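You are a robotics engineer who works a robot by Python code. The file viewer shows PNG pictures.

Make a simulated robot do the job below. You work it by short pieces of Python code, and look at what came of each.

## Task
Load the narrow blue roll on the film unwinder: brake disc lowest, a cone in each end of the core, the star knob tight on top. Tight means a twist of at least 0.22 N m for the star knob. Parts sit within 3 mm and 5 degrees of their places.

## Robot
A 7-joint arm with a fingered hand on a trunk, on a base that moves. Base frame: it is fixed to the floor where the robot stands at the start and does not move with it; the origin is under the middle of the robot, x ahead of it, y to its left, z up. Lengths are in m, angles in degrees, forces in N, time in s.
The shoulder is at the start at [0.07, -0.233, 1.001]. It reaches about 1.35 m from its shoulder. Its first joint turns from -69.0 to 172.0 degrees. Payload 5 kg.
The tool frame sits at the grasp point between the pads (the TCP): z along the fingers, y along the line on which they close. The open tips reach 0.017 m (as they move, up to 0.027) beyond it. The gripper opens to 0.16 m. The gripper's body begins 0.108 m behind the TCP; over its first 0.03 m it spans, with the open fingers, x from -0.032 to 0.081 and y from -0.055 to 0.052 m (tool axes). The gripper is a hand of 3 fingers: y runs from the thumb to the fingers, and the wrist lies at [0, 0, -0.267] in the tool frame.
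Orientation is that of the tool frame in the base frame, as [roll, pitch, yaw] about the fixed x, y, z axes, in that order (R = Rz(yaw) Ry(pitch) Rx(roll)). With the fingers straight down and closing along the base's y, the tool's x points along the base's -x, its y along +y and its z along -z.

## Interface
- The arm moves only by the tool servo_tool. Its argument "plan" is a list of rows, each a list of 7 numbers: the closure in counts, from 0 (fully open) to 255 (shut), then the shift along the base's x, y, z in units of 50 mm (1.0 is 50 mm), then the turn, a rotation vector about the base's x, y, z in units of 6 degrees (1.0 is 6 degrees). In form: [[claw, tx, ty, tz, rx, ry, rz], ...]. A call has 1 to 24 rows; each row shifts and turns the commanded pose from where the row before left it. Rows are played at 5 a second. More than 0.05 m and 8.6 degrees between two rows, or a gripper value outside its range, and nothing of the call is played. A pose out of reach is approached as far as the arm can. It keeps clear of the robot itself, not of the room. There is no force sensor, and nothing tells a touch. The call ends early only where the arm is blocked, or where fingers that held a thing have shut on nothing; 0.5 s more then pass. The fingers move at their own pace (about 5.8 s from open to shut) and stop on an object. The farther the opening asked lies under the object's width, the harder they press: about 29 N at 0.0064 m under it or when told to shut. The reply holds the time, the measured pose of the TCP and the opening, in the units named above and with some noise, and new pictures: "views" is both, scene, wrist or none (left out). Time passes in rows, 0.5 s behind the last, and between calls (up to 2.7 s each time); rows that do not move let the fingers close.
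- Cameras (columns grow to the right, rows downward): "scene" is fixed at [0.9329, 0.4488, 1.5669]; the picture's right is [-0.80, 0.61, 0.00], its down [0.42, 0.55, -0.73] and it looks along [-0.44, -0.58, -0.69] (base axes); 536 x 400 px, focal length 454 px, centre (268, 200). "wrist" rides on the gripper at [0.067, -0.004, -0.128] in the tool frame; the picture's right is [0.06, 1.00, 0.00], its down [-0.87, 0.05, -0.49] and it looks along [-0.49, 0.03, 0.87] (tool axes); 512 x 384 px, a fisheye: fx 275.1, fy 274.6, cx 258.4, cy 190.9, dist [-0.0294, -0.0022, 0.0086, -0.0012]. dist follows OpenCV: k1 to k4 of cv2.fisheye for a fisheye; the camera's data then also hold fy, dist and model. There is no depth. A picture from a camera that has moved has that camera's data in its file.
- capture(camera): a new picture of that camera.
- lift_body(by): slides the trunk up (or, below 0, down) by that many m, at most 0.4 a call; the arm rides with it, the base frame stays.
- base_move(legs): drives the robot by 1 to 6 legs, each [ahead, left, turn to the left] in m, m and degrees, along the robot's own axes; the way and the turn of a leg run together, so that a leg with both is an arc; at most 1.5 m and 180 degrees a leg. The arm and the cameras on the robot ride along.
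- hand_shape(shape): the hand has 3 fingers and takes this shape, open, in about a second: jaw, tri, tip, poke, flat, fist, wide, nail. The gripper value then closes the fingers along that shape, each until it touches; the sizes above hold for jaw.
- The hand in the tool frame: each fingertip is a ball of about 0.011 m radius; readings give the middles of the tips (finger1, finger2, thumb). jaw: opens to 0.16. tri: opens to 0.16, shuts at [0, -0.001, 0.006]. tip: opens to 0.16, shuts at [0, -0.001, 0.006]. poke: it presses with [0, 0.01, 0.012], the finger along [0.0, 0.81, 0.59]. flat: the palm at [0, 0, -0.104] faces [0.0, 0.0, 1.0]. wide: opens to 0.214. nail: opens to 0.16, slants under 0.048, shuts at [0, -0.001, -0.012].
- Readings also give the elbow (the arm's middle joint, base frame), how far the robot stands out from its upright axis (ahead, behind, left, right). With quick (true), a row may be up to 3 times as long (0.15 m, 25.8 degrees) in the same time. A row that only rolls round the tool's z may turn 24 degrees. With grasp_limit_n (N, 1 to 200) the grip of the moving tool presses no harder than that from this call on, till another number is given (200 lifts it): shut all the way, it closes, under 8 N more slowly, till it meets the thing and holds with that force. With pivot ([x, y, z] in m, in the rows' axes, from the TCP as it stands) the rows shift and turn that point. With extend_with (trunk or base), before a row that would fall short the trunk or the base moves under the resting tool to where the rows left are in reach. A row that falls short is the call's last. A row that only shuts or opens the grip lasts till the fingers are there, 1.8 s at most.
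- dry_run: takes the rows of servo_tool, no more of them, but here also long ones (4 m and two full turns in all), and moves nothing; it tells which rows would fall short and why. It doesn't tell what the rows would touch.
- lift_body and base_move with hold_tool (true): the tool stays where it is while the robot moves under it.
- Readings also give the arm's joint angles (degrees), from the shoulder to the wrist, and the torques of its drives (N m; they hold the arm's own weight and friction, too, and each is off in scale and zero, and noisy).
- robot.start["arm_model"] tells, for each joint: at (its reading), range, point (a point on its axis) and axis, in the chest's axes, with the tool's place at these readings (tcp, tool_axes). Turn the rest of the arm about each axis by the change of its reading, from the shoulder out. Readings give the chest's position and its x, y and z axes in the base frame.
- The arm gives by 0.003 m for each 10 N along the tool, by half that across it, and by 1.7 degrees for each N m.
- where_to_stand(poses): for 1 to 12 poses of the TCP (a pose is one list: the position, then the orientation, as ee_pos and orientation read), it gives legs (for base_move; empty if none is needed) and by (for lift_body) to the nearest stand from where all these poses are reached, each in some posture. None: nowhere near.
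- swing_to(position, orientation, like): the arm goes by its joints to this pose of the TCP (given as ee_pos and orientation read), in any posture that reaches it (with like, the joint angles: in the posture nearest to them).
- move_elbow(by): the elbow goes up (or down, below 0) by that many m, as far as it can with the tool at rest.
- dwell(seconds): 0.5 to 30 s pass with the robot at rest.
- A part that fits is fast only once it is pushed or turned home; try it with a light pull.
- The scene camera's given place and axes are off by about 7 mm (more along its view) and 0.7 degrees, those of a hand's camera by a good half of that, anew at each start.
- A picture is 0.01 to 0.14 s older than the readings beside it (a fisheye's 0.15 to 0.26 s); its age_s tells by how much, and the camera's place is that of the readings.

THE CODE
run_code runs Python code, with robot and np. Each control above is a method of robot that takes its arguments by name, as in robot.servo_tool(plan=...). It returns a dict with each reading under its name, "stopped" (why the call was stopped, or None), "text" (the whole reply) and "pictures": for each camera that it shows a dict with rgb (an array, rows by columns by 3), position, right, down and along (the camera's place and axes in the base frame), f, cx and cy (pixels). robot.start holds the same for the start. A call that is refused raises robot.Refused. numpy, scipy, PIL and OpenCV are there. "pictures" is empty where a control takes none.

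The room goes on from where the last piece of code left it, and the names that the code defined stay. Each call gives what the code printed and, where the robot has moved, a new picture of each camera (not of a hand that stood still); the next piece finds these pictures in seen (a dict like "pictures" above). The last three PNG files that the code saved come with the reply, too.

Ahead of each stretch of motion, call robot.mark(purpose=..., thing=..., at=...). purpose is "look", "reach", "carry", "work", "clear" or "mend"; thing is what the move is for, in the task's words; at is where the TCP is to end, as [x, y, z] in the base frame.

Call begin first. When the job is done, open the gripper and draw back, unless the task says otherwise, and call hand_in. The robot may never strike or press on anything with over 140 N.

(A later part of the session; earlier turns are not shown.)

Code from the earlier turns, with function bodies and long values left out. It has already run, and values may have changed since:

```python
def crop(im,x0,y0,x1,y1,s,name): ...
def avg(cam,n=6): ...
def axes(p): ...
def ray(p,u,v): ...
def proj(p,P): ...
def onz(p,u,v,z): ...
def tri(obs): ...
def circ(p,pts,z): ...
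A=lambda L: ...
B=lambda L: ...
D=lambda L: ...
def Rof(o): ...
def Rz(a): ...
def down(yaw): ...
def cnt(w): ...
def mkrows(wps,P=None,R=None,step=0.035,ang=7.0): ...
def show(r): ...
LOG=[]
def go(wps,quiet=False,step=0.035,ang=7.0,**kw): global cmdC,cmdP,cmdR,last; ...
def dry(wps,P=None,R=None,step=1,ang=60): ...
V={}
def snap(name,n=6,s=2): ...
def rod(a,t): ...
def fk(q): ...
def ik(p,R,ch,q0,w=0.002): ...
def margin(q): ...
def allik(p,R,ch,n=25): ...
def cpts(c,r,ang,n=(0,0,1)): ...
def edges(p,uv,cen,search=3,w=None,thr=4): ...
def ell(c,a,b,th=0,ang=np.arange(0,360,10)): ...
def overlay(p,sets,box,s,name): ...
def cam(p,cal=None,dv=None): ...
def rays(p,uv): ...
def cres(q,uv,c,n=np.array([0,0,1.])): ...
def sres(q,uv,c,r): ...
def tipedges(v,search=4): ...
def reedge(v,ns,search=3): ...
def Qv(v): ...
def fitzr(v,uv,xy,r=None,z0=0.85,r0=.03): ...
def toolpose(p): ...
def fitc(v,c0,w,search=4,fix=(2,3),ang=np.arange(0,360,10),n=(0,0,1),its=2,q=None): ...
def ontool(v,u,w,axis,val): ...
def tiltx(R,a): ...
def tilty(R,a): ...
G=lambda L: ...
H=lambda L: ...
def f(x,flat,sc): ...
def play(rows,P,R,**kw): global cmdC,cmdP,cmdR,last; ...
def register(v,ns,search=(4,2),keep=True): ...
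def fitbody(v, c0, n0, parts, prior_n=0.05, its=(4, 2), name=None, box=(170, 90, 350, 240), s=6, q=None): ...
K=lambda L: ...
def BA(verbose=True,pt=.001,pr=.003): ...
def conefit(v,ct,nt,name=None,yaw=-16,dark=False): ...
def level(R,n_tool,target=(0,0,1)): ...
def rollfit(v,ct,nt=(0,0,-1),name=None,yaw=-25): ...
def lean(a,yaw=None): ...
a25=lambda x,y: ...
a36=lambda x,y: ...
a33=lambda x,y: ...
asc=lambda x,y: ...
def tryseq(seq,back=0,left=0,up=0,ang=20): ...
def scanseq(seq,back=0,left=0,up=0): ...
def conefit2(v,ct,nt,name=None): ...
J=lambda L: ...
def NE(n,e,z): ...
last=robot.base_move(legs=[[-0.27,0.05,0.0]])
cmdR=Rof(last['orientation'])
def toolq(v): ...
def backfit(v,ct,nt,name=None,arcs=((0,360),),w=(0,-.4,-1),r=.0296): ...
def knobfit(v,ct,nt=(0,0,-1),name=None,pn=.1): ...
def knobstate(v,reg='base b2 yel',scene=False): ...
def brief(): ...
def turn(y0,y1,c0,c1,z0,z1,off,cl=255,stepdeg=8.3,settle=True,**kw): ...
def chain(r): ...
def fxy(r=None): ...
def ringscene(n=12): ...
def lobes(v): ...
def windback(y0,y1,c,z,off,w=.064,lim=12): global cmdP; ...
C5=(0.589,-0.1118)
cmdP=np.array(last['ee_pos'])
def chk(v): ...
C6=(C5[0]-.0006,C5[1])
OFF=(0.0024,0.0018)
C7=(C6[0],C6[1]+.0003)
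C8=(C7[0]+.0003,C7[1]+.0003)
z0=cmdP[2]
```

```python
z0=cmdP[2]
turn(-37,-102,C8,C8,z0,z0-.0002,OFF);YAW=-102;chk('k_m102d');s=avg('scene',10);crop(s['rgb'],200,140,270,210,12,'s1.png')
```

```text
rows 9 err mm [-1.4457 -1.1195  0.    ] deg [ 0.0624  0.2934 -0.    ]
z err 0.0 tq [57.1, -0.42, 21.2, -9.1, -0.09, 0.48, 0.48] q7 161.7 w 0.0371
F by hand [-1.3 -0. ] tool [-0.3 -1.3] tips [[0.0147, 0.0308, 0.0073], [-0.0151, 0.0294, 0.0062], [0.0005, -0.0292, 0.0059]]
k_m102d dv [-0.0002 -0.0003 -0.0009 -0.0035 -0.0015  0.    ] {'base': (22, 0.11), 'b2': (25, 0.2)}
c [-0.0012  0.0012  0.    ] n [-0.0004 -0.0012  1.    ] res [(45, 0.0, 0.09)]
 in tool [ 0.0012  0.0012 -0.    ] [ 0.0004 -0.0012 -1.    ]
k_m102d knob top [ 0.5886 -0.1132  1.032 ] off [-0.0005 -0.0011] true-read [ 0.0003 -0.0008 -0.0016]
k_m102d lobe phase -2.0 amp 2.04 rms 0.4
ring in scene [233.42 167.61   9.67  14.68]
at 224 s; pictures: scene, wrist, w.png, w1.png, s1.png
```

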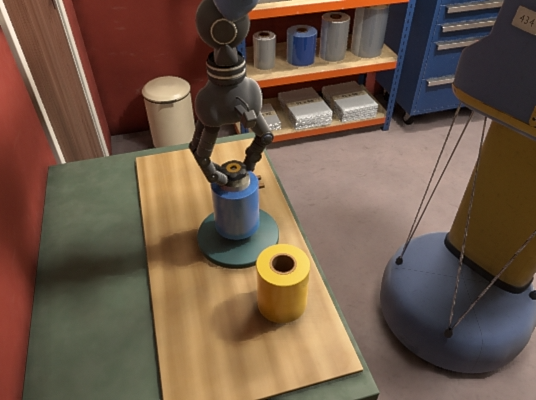

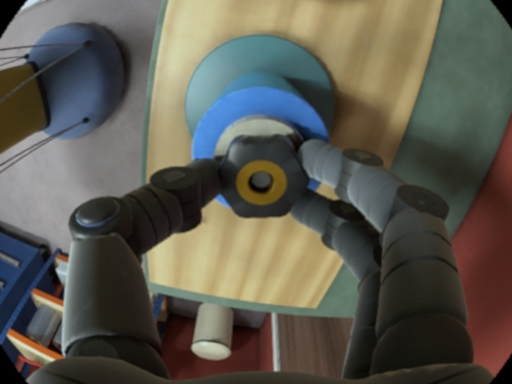

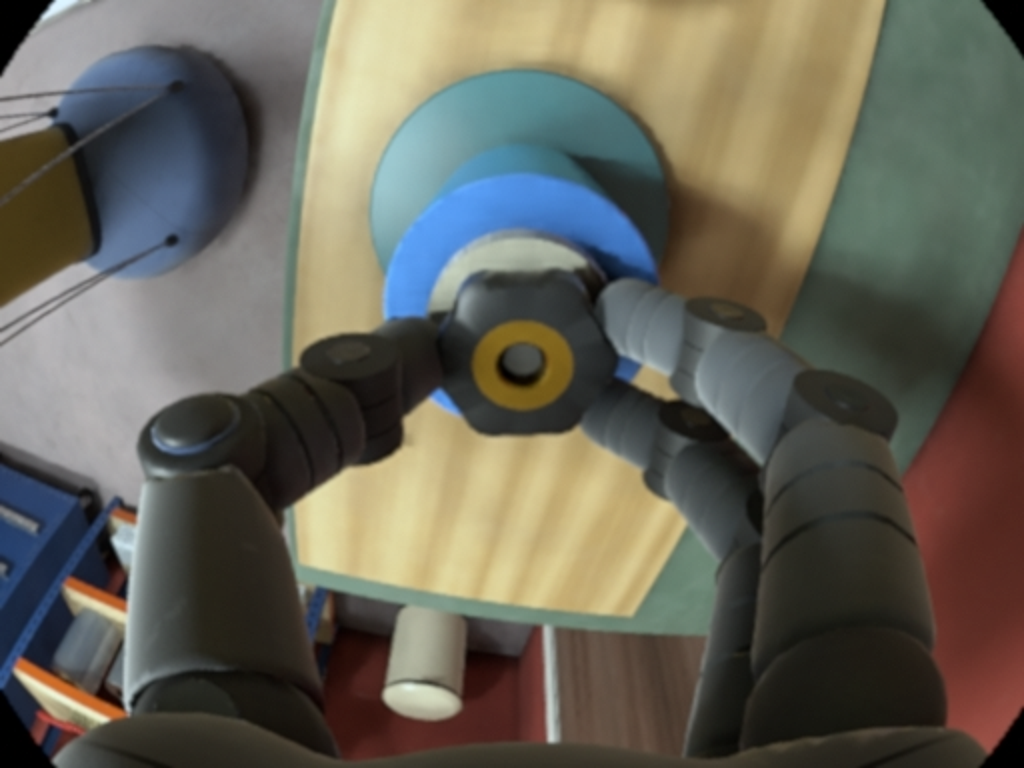

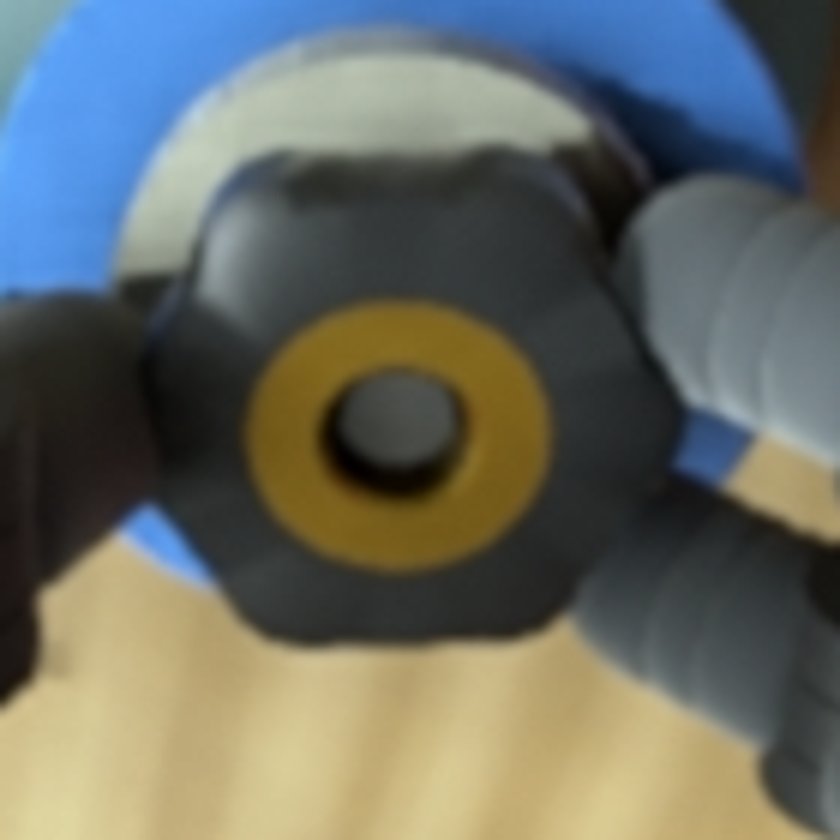

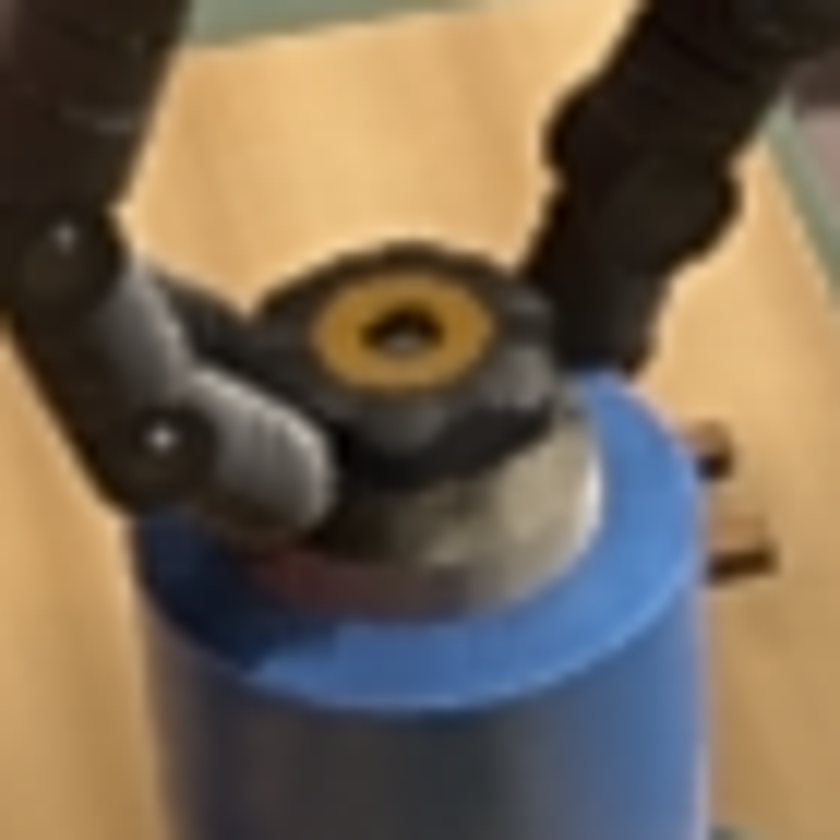

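```python
print(cmdP,C8,last['ee_pos'])
OFF=(0.0018,0.003)
p,R1=windback(-102,228,(C8[0]-.0008,C8[1]-.0008),cmdP[2],OFF);brief();chk('k_o228d');S_i=avg('scene',20)
im=S_i['rgb'].astype(float);crop((255*(im/255)**.55).astype(np.uint8),205,145,265,205,14,'s1.png')
```

```text
[ 0.5883 -0.1122  1.0336] (np.float64(0.5906053129284028), np.float64(-0.110207177161255)) [0.5869, -0.1133, 1.0336]
stopped None
clock 229.2
ee_pos [0.5867, -0.1116, 1.0345]
orientation [-179.8, 0.1, 48.0]
grip_width 0.0632
fingertips [[0.0153, 0.0429, 0.0072], [-0.0151, 0.0412, 0.0065], [0.0, -0.0443, 0.0054]]
joint angles [132.3, 15.2, -147.2, 93.3, -44.5, 38.0, -155.2]
joint torques [51.31, -0.25, 13.05, -14.65, 0.28, 0.63, 0.32]
elbow [0.2306, -0.3096, 1.5934]
chest position [-0.26, 0.0468, 1.2517]
err mm [-1.3884 -0.9277  0.9   ] deg [ 0.0595  0.2155 -0.0002]
z err 0.9 tq [51.31, -0.25, 13.05, -14.65, 0.28, 0.63, 0.32] q7 -155.2 w 0.0632
F by hand [-1.6  0.9] tool [-0.4 -1.8] tips [[0.0153, 0.0429, 0.0072], [-0.0151, 0.0412, 0.0065], [0.0, -0.0443, 0.0054]]
k_o228d dv [-0.0008 -0.001  -0.001  -0.0027  0.0013 -0.    ] {'base': (24, 0.15), 'b2': (26, 0.47)}
c [-0.0009  0.0014 -0.0018] n [0.003  0.0004 1.    ] res [(45, -0.01, 0.08)]
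 in tool [0.0009 0.0014 0.0018] [-0.003   0.0004 -1.    ]
k_o228d knob top [ 0.5874 -0.1129  1.0314] off [-0.0017 -0.0008] true-read [-0.0009 -0.001  -0.0012]
k_o228d lobe phase -22.7 amp 0.86 rms 1.98
ring in scene [233.48 167.63   9.37  14.71]
at 229 s; pictures: scene, wrist, w.png, w1.png, s1.png
```

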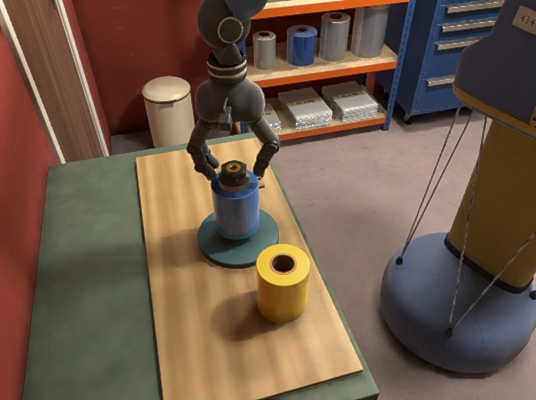

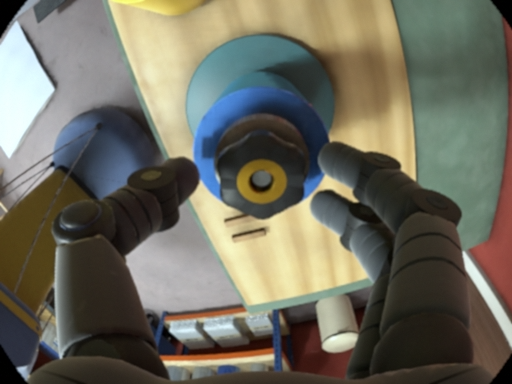

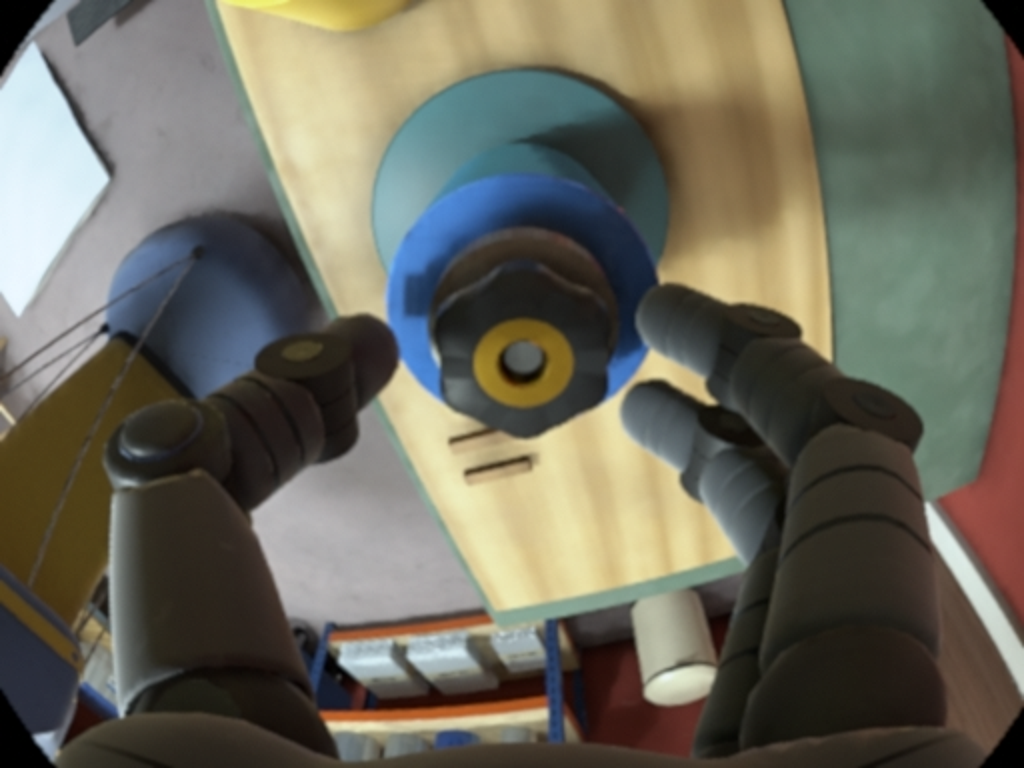

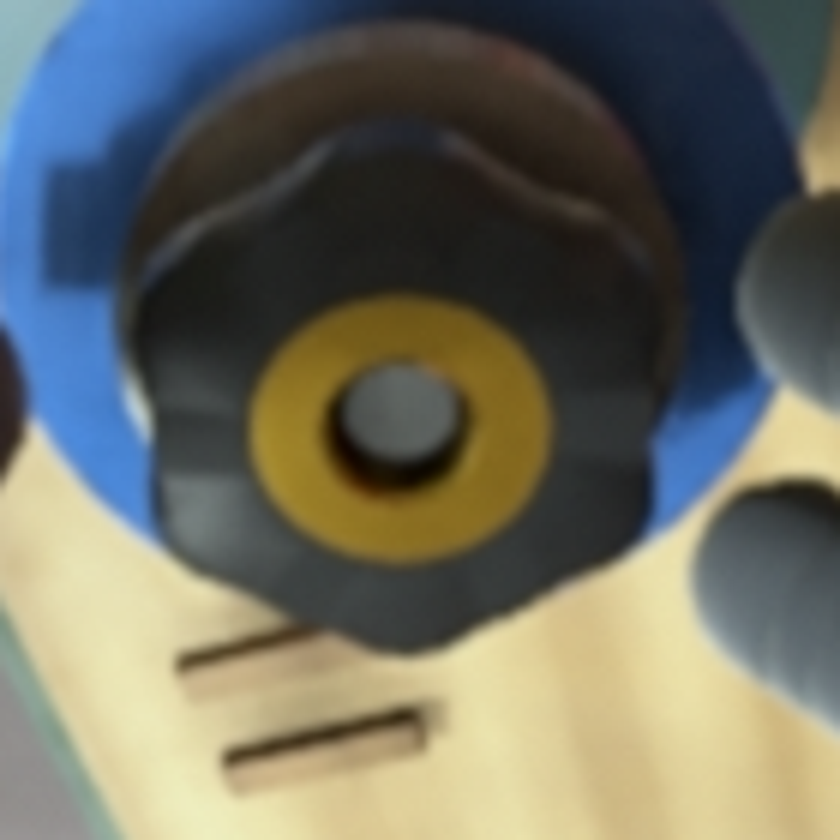

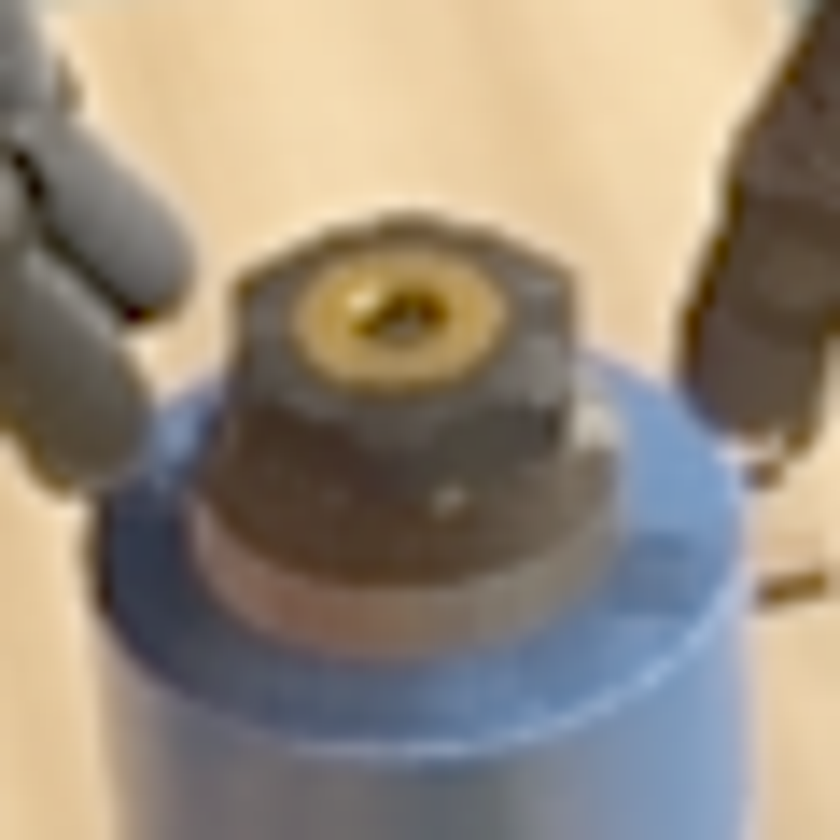

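```python
robot.mark(purpose='work',thing='star knob',at=[0.589,-0.111,1.033])
p=cmdP+R1.apply([.0003,-.0016,.0005])
go([(p,R1,cnt(.052)),(p,R1,255)],quiet=True,grasp_limit_n=15);brief();fxy()
knobstate('k_g228d');lobes('k_g228d')
if 0.035<last['grip_width']<0.043:
    C9=tuple((cmdP+cmdR.apply([*OFF,0]))[:2]);print(C9);z0=cmdP[2]
    turn(228,178,C9,C9,z0,z0-.0002,OFF);YAW=178;chk('k_178')
```

```text
rows 2 err mm [-1.8001 -0.6212  2.2   ] deg [ 0.0743 -0.067  -0.1   ]
z err 2.2 tq [51.19, 0.72, 14.66, -12.97, 0.04, 0.19, 0.38] q7 -156.2 w 0.038
F by hand [-0.2 -0.4] tool [-0.4  0.1] tips [[0.0148, 0.03, 0.0064], [-0.0148, 0.0274, 0.0069], [0.0001, -0.0311, 0.0045]]
k_g228d dv [-0.0003 -0.001  -0.001  -0.005  -0.     -0.    ] {'base': (23, 0.11), 'b2': (23, 0.22)}
c [-0.0006  0.0027 -0.0019] n [-0.0009  0.0018  1.    ] res [(45, -0.01, 0.09)]
 in tool [0.0006 0.0027 0.0019] [ 0.0009  0.0018 -1.    ]
k_g228d knob top [ 0.5876 -0.1129  1.0315] off [-0.0015 -0.0008] true-read [-0.0001 -0.0016 -0.0019]
k_g228d lobe phase -3.2 amp 0.28 rms 2.42
(np.float64(0.5905339551734857), np.float64(-0.11004849031004622))
rows 8 err mm [-1.1398 -0.8125  2.5   ] deg [ 0.0999 -0.0034  0.1   ]
z err 2.5 tq [50.78, -1.95, 19.27, -9.0, -0.02, 1.04, 0.43] q7 -115.9 w 0.0378
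F by hand [-3.1  1.1] tool [-3.1 -1. ] tips [[0.0148, 0.03, 0.0064], [-0.0148, 0.0274, 0.0069], [0.0001, -0.0311, 0.0045]]
k_178 dv [-0.0008 -0.0005 -0.0013 -0.0053  0.0045  0.0005] {'base': (23, 0.18), 'b2': (13, 0.69), 'yel': (7, 1.06)}
c [-0.0013  0.0026 -0.0006] n [ 0.0039 -0.0034  1.    ] res [(45, 0.02, 0.12)]
 in tool [0.0013 0.0026 0.0006] [-0.0039 -0.0034 -1.    ]
k_178 knob top [ 0.588  -0.1113  1.0326] off [-0.0011  0.0008] true-read [-0.0009 -0.0009 -0.0022]
k_178 lobe phase -7.5 amp 5.44 rms 5.8
ring in scene [233.45 167.76   9.22  14.38]
at 233 s; pictures: scene, wrist, w.png, w1.png
```

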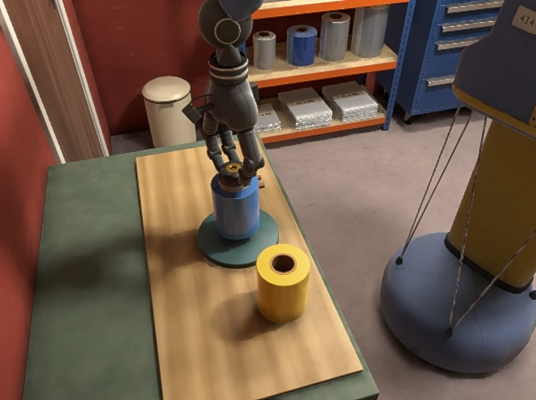

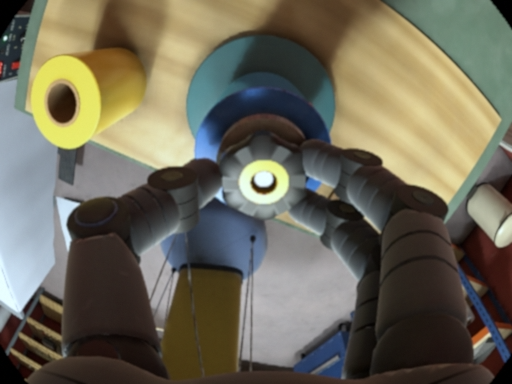

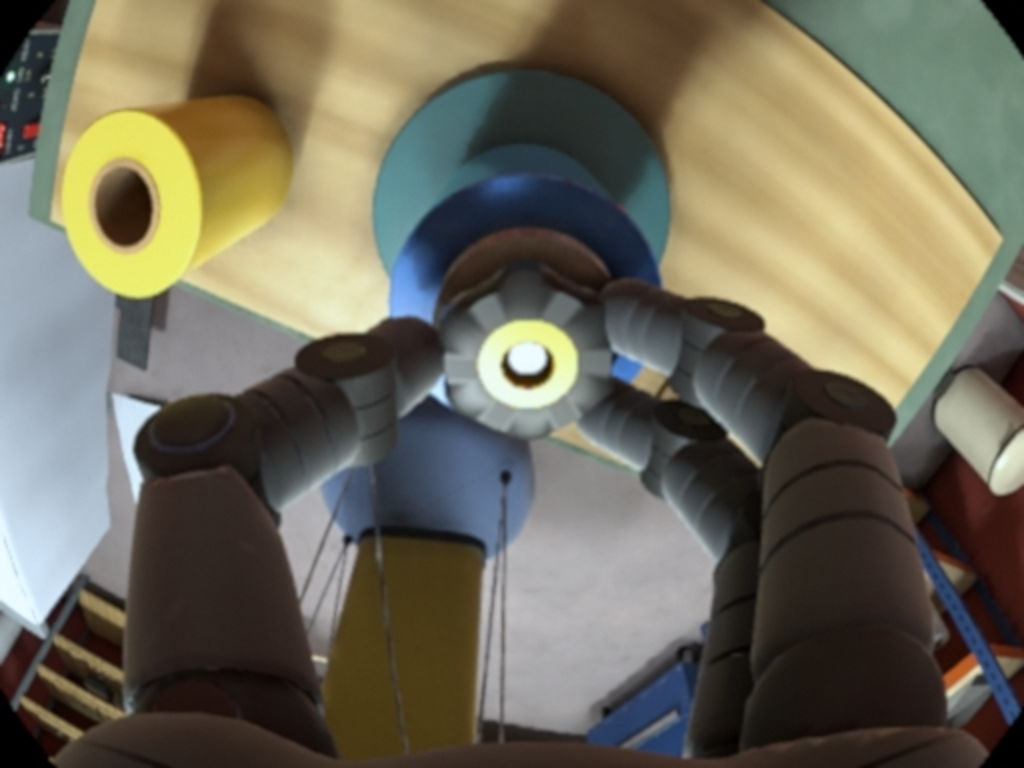

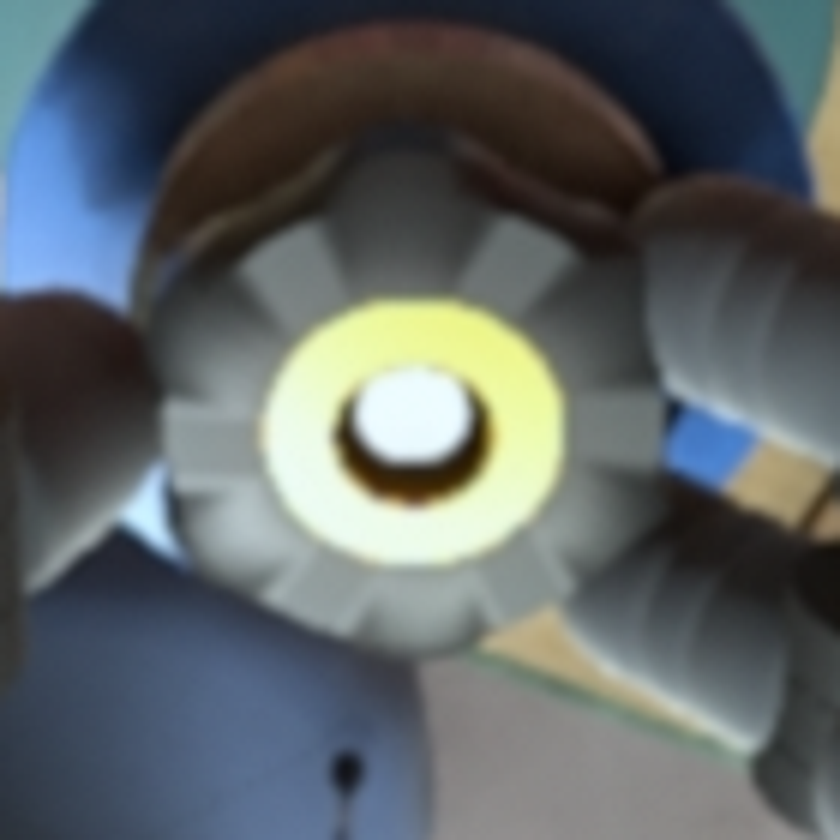

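```python
z0=cmdP[2]
turn(178,128,C9,C9,z0,z0-.0003,OFF);YAW=128;chk('k_128')
```

```text
rows 8 err mm [-1.5898 -1.6169  1.6   ] deg [0.0787 0.0616 0.1   ]
z err 1.6 tq [51.83, 0.33, 19.27, -8.16, -0.15, 0.74, 0.32] q7 -67.4 w 0.0378
F by hand [-2.2  0.3] tool [-1.6  1.6] tips [[0.0148, 0.03, 0.0064], [-0.0148, 0.0274, 0.0069], [0.0001, -0.0311, 0.0045]]
k_128 dv [-0.0014 -0.0003 -0.0006 -0.004   0.0053  0.0004] {'base': (23, 0.19), 'b2': (17, 0.62), 'yel': (3, 0.22)}
c [-0.0015  0.0022 -0.0005] n [0.0011 0.0062 1.    ] res [(45, 0.0, 0.1)]
 in tool [0.0015 0.0022 0.0005] [-0.0011  0.0062 -1.    ]
k_128 knob top [ 0.588  -0.1112  1.0333] off [-0.0011  0.0009] true-read [-0.0014 -0.0003 -0.0004]
k_128 lobe phase 25.4 amp 1.5 rms 2.32
ring in scene [236.67 167.66   7.43   9.72]
at 234 s; pictures: scene, wrist, w.png, w1.png
```

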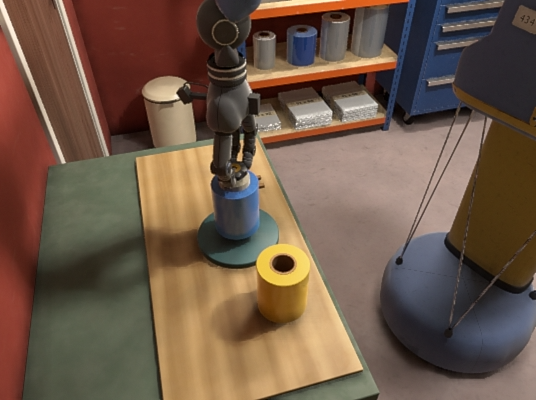

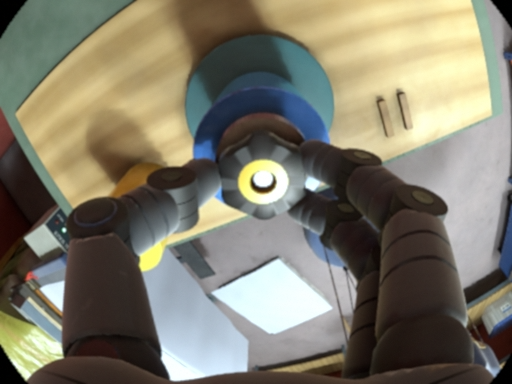

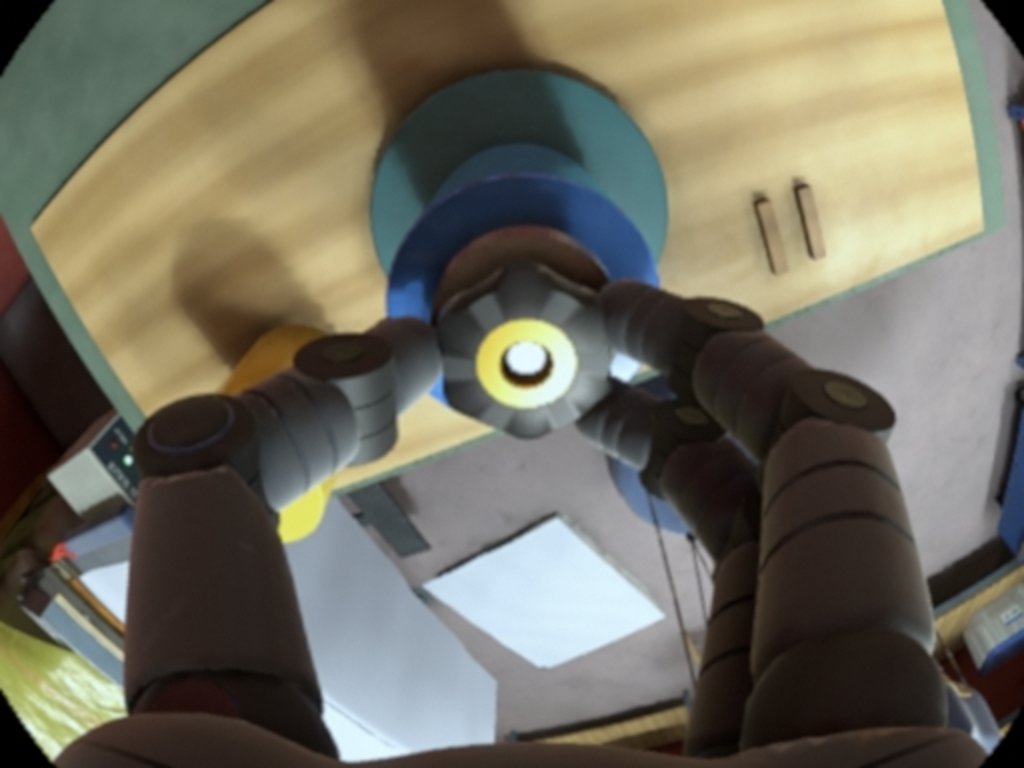

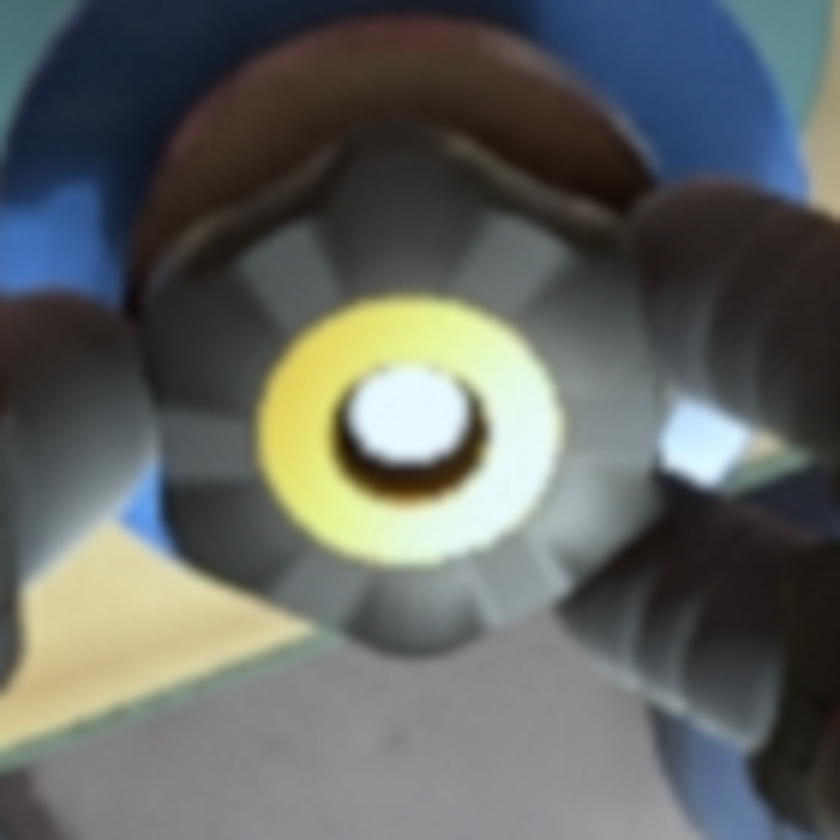

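```python
z0=cmdP[2];C10=(C9[0]+.0003,C9[1])
turn(128,73,C9,C10,z0,z0-.0003,OFF);YAW=73;chk('k_73')
```

```text
rows 8 err mm [-2.0291 -1.5957  1.8   ] deg [-0.0667  0.1247  0.2999]
z err 1.8 tq [53.77, -1.56, 18.96, -10.41, -0.07, 0.61, 0.33] q7 -13.1 w 0.0379
F by hand [-1.7  0.3] tool [0.2 1.7] tips [[0.0148, 0.03, 0.0064], [-0.0148, 0.0274, 0.0069], [0.0001, -0.0311, 0.0045]]
k_73 dv [-0.0005 -0.0002 -0.      0.0018  0.0043 -0.0026] {'base': (25, 0.3), 'b2': (25, 0.15), 'yel': (35, 0.24)}
c [-0.0004  0.0024 -0.0021] n [-0.0023  0.0061  1.    ] res [(45, 0.01, 0.09)]
 in tool [0.0004 0.0024 0.0021] [ 0.0023  0.0061 -1.    ]
k_73 knob top [ 0.589  -0.1105  1.0315] off [-0.0001  0.0016] true-read [-0.0008  0.     -0.0005]
k_73 lobe phase 29.3 amp 1.64 rms 1.83
ring in scene [233.5  167.9    9.41  14.7 ]
at 236 s; pictures: scene, wrist, w.png, w1.png
```

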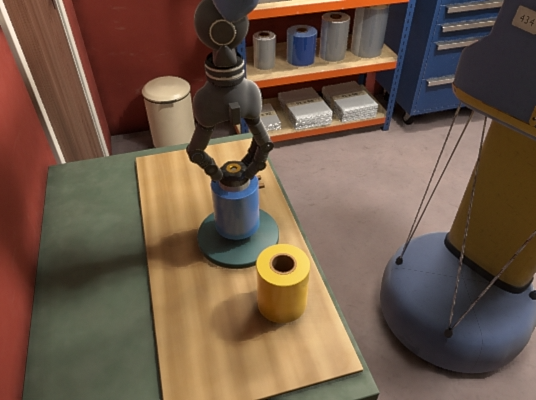

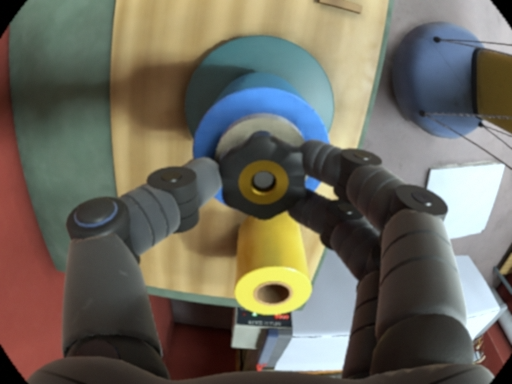

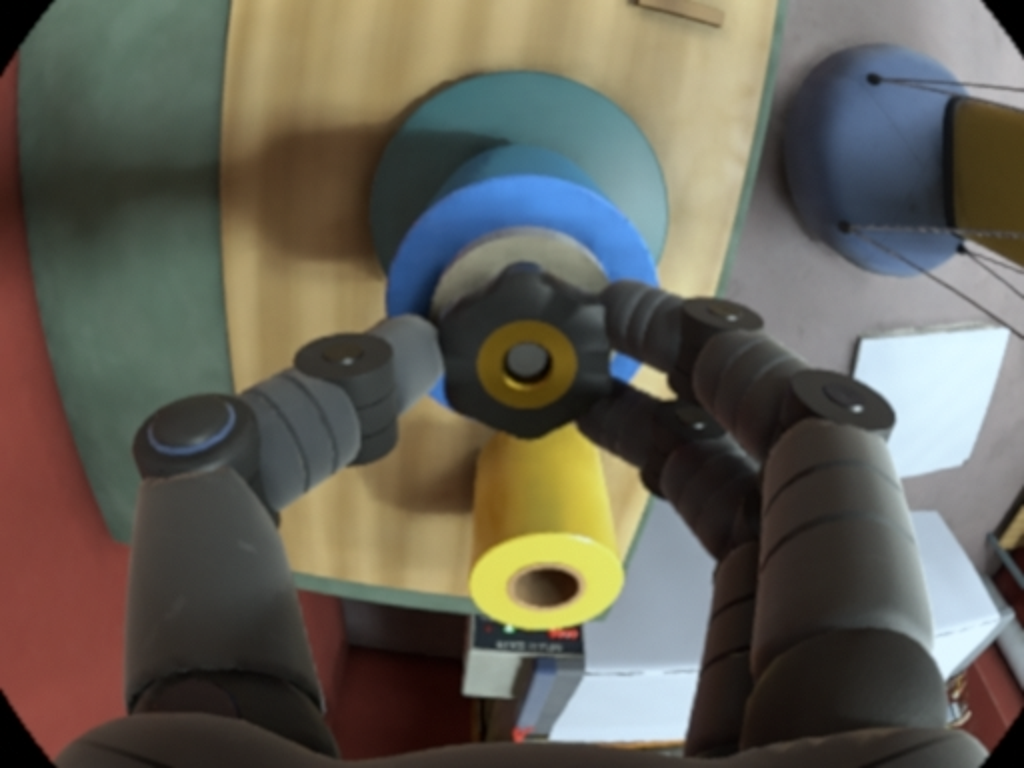

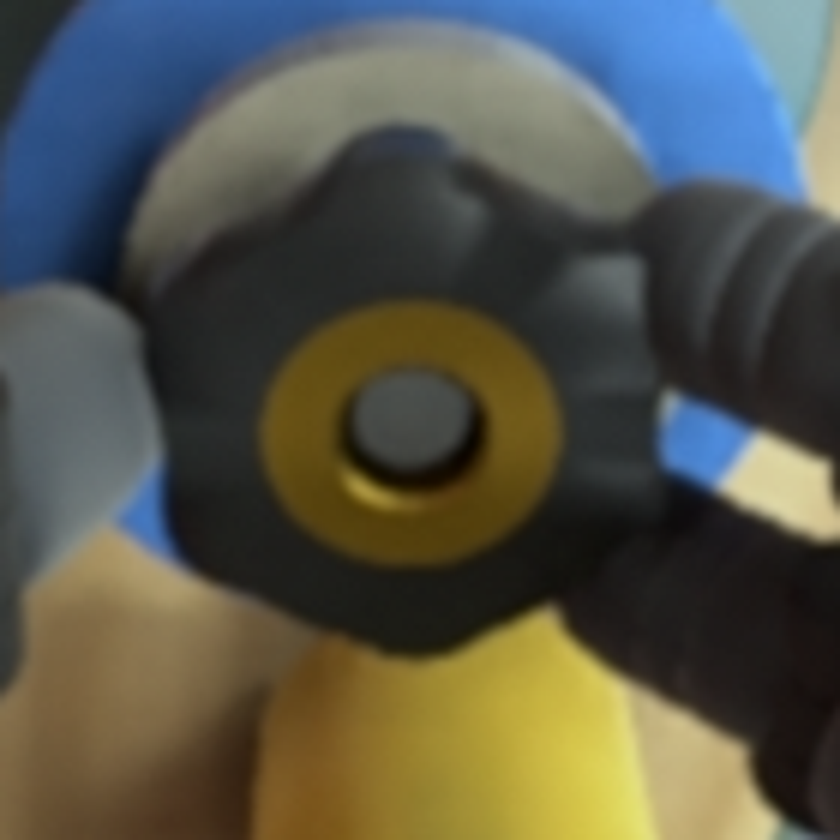

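```python
z0=cmdP[2]
turn(73,18,C10,C10,z0,z0-.0003,OFF);YAW=18;chk('k_18b')
```

```text
rows 8 err mm [-5.1729 -2.5546  1.4   ] deg [-0.0937  0.285   0.4   ]
z err 1.4 tq [56.64, -0.04, 21.71, -17.26, 2.37, -2.79, 0.85] q7 41.6 w 0.0378
F by hand [13.   0.3] tool [-12.4  -3.8] tips [[0.0152, 0.0288, 0.0054], [-0.0154, 0.0293, 0.006], [-0.0003, -0.0293, 0.0039]]
k_18b dv [-0.0003  0.0012 -0.0001 -0.0051  0.0002 -0.0011] {'base': (23, 0.12), 'b2': (24, 0.2), 'yel': (5, 2.18)}
c [ 0.0026  0.0018 -0.002 ] n [-0.0085 -0.0024  1.    ] res [(45, -0.0, 0.1)]
 in tool [-0.0026  0.0018  0.002 ] [ 0.0085 -0.0024 -1.    ]
k_18b knob top [ 0.5901 -0.1113  1.0315] off [0.001  0.0008] true-read [-0.0001  0.0011  0.0002]
k_18b lobe phase 16.9 amp 1.91 rms 0.46
ring in scene [233.6  168.01   9.16  14.63]
at 238 s; pictures: scene, wrist, w.png, w1.png
```

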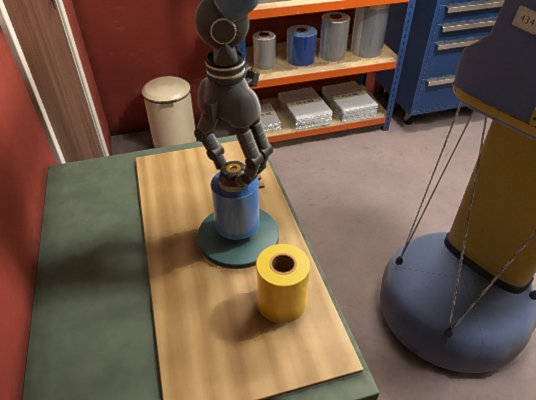

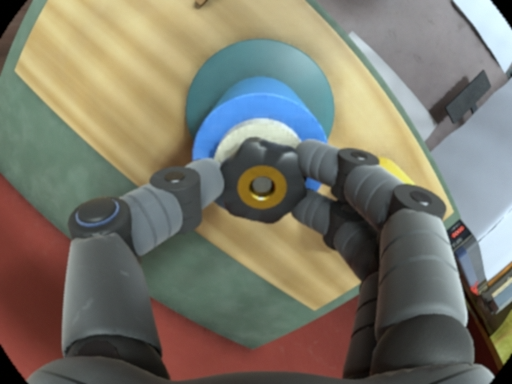

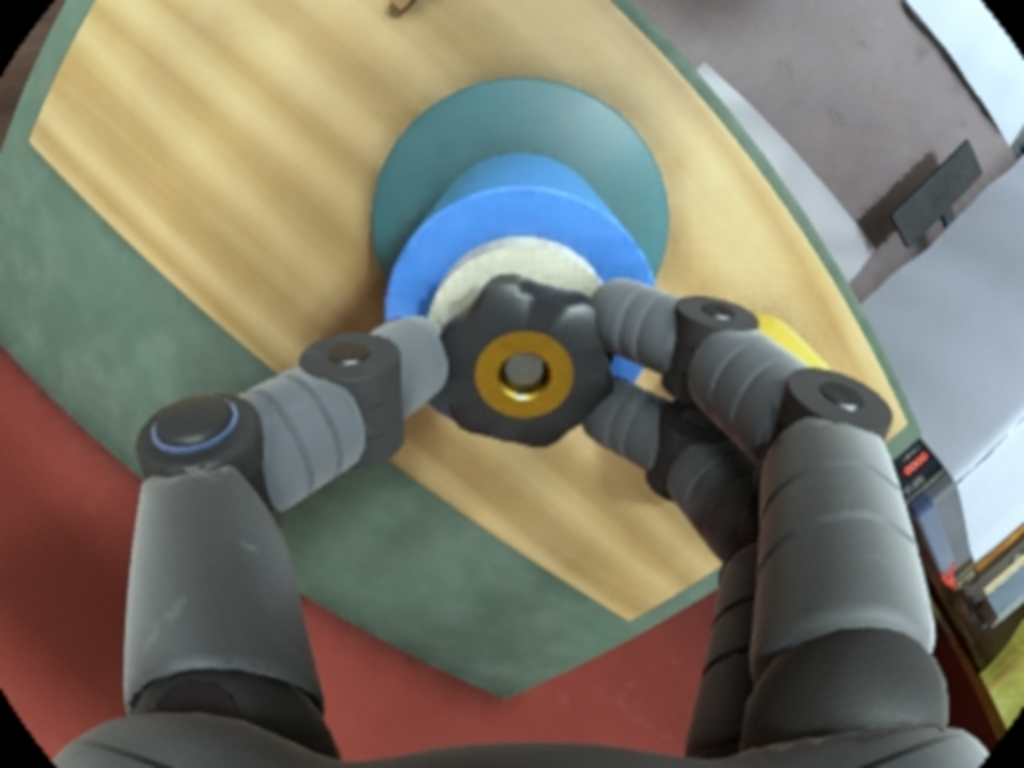

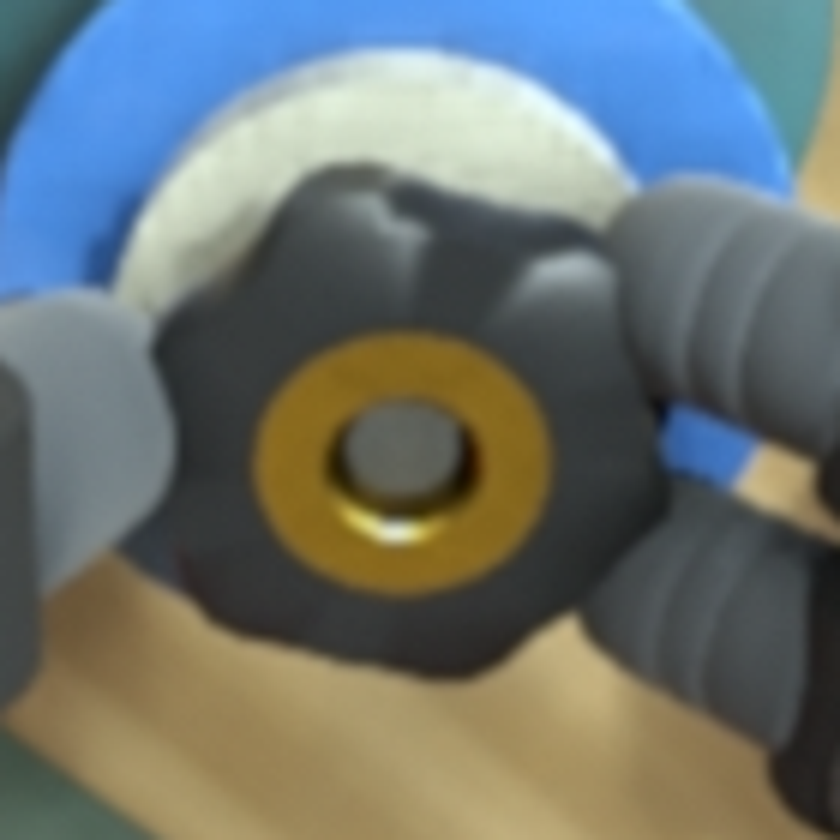

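```python
free=[r['joint torques'][6] for r in LOG if r['clock']>159 and r['clock']<237];print('free',np.mean(free),np.std(free),len(free))
T=[last['joint torques'][6]]
for i in range(3):
    r=robot.dwell(seconds=0.5);T.append(r['joint torques'][6]);print(r['joint torques'],r['orientation'],r['ee_pos'])
last=r;print('twist',np.mean(T)-np.mean(free));chk('k_18c')
```

```text
free 0.339375 0.0862024325352829 32
[56.28, -1.63, 20.98, -16.68, 2.54, -2.7, 1.1] [179.9, -0.4, -161.5] [0.5884, -0.1149, 1.0334]
[56.04, -1.59, 20.26, -16.72, 2.45, -2.66, 0.93] [179.9, -0.4, -161.5] [0.5884, -0.1148, 1.0334]
[55.87, -1.07, 20.97, -16.52, 2.4, -2.71, 0.76] [179.9, -0.4, -161.5] [0.5885, -0.1148, 1.0334]
twist 0.5706250000000002
F by hand [12.8  0.5] tool [-12.3  -3.6] tips [[0.0152, 0.0288, 0.0054], [-0.0154, 0.0293, 0.006], [-0.0003, -0.0293, 0.0039]]
k_18c dv [-0.0003  0.0007 -0.0001  0.0003 -0.0006  0.0045] {'base': (23, 0.1), 'b2': (24, 0.18), 'yel': (3, 1.43)}
c [ 0.0028  0.0021 -0.0018] n [-0.0017  0.0054  1.    ] res [(45, -0.0, 0.1)]
 in tool [-0.0028  0.0021  0.0018] [ 0.0017  0.0054 -1.    ]
k_18c knob top [ 0.5901 -0.1111  1.0311] off [0.001 0.001] true-read [-0.0004  0.0009 -0.0005]
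k_18c lobe phase 16.2 amp 1.92 rms 0.41
ring in scene [233.58 168.05   9.23  14.7 ]
at 240 s; pictures: scene, wrist, w.png, w1.png
```

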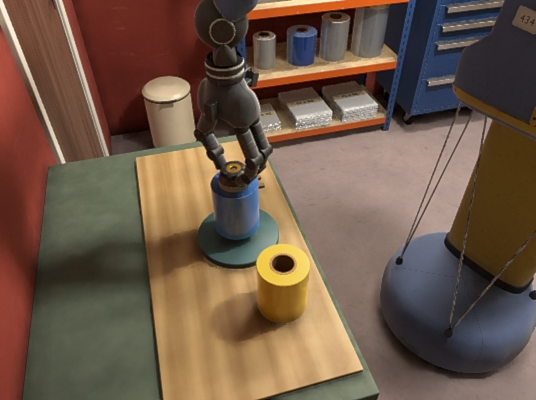

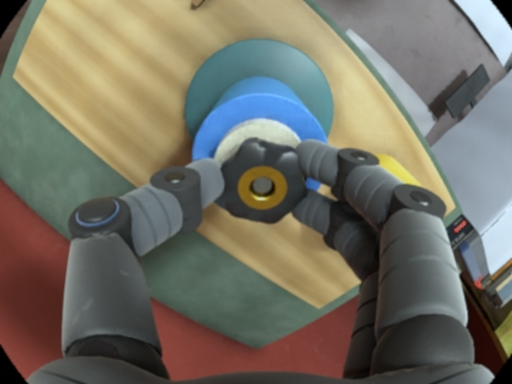

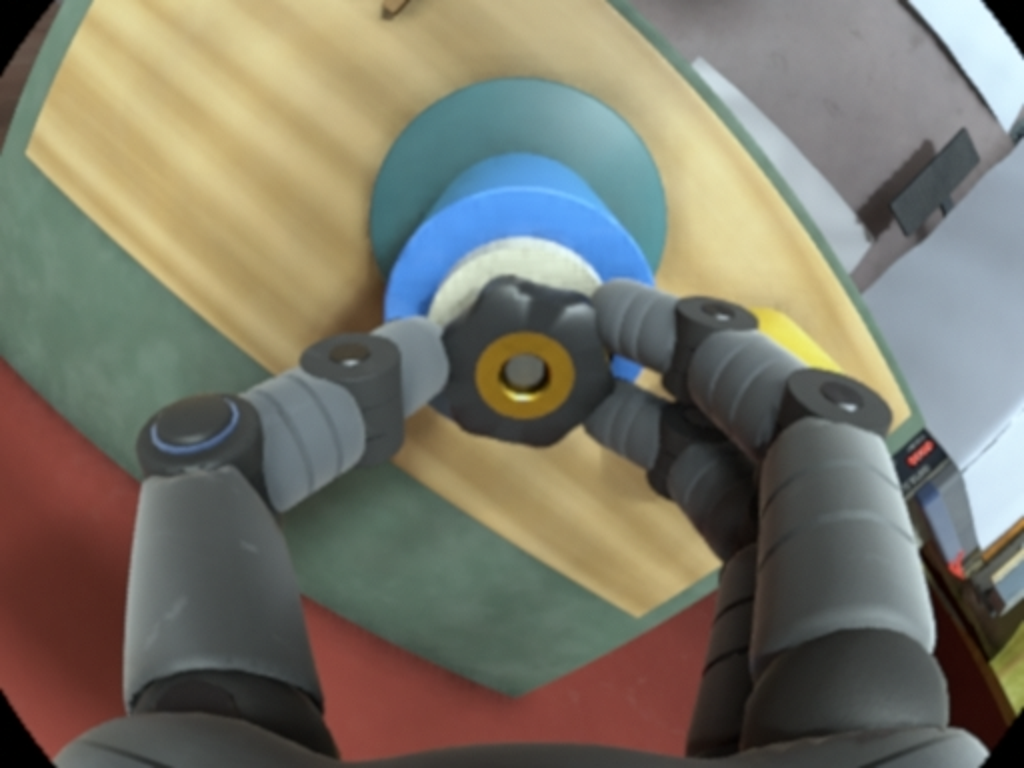

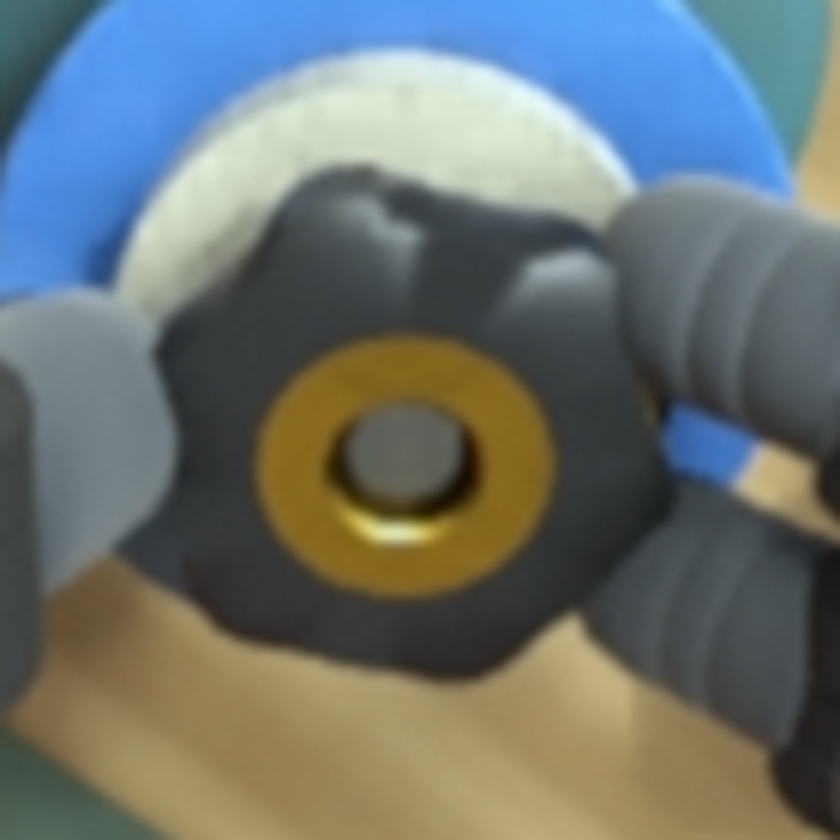

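```python
R_=cmdR;op=cnt(.066);E=np.array([0.42,-0.165,1.11])
robot.mark(purpose='clear',thing='star knob',at=list(map(float,E)))
p0=cmdP.copy()
wps=[(p0,R_,op),(p0+[-.002,0,.02],R_,op),(p0+[-.008,-.002,.045],R_,cnt(.08)),(p0+[-.035,-.01,.065],R_,cnt(.09)),(E,R_,cnt(.10)),(E,R_,cnt(.10))]
d=robot.dry_run(plan=mkrows(wps)[0]);print(d['text'])
if 'every row is in reach' in d['text']:
    go(wps);snap('final',8);S_z=avg('scene',20);ringscene();crop(S_z['rgb'],180,145,300,275,7,'s1.png')
```

```text
every row is in reach
fingertips at the last pose, as now bent (base frame): [[0.395, -0.144, 1.105], [0.423, -0.133, 1.105], [0.427, -0.194, 1.108]]
stopped None
clock 243.7
ee_pos [0.418, -0.1646, 1.1111]
orientation [179.9, -0.1, -162.1]
grip_width 0.0965
fingertips [[0.0151, 0.0606, 0.0061], [-0.015, 0.0599, 0.0056], [-0.0001, -0.0616, 0.005]]
joint angles [132.6, 38.1, -121.2, 114.6, -74.1, 28.2, 53.5]
joint torques [41.27, -6.65, 20.49, -10.59, -0.04, 0.4, 0.33]
elbow [0.1599, -0.5056, 1.5513]
chest position [-0.2603, 0.0453, 1.2525]
rows 10 err mm [-2.   0.4  1.1] deg [ 0.0643  0.126  -0.1001]
ring in scene [233.39 167.96   9.11  14.74]
at 244 s; pictures: scene, wrist, w.png, s1.png
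```

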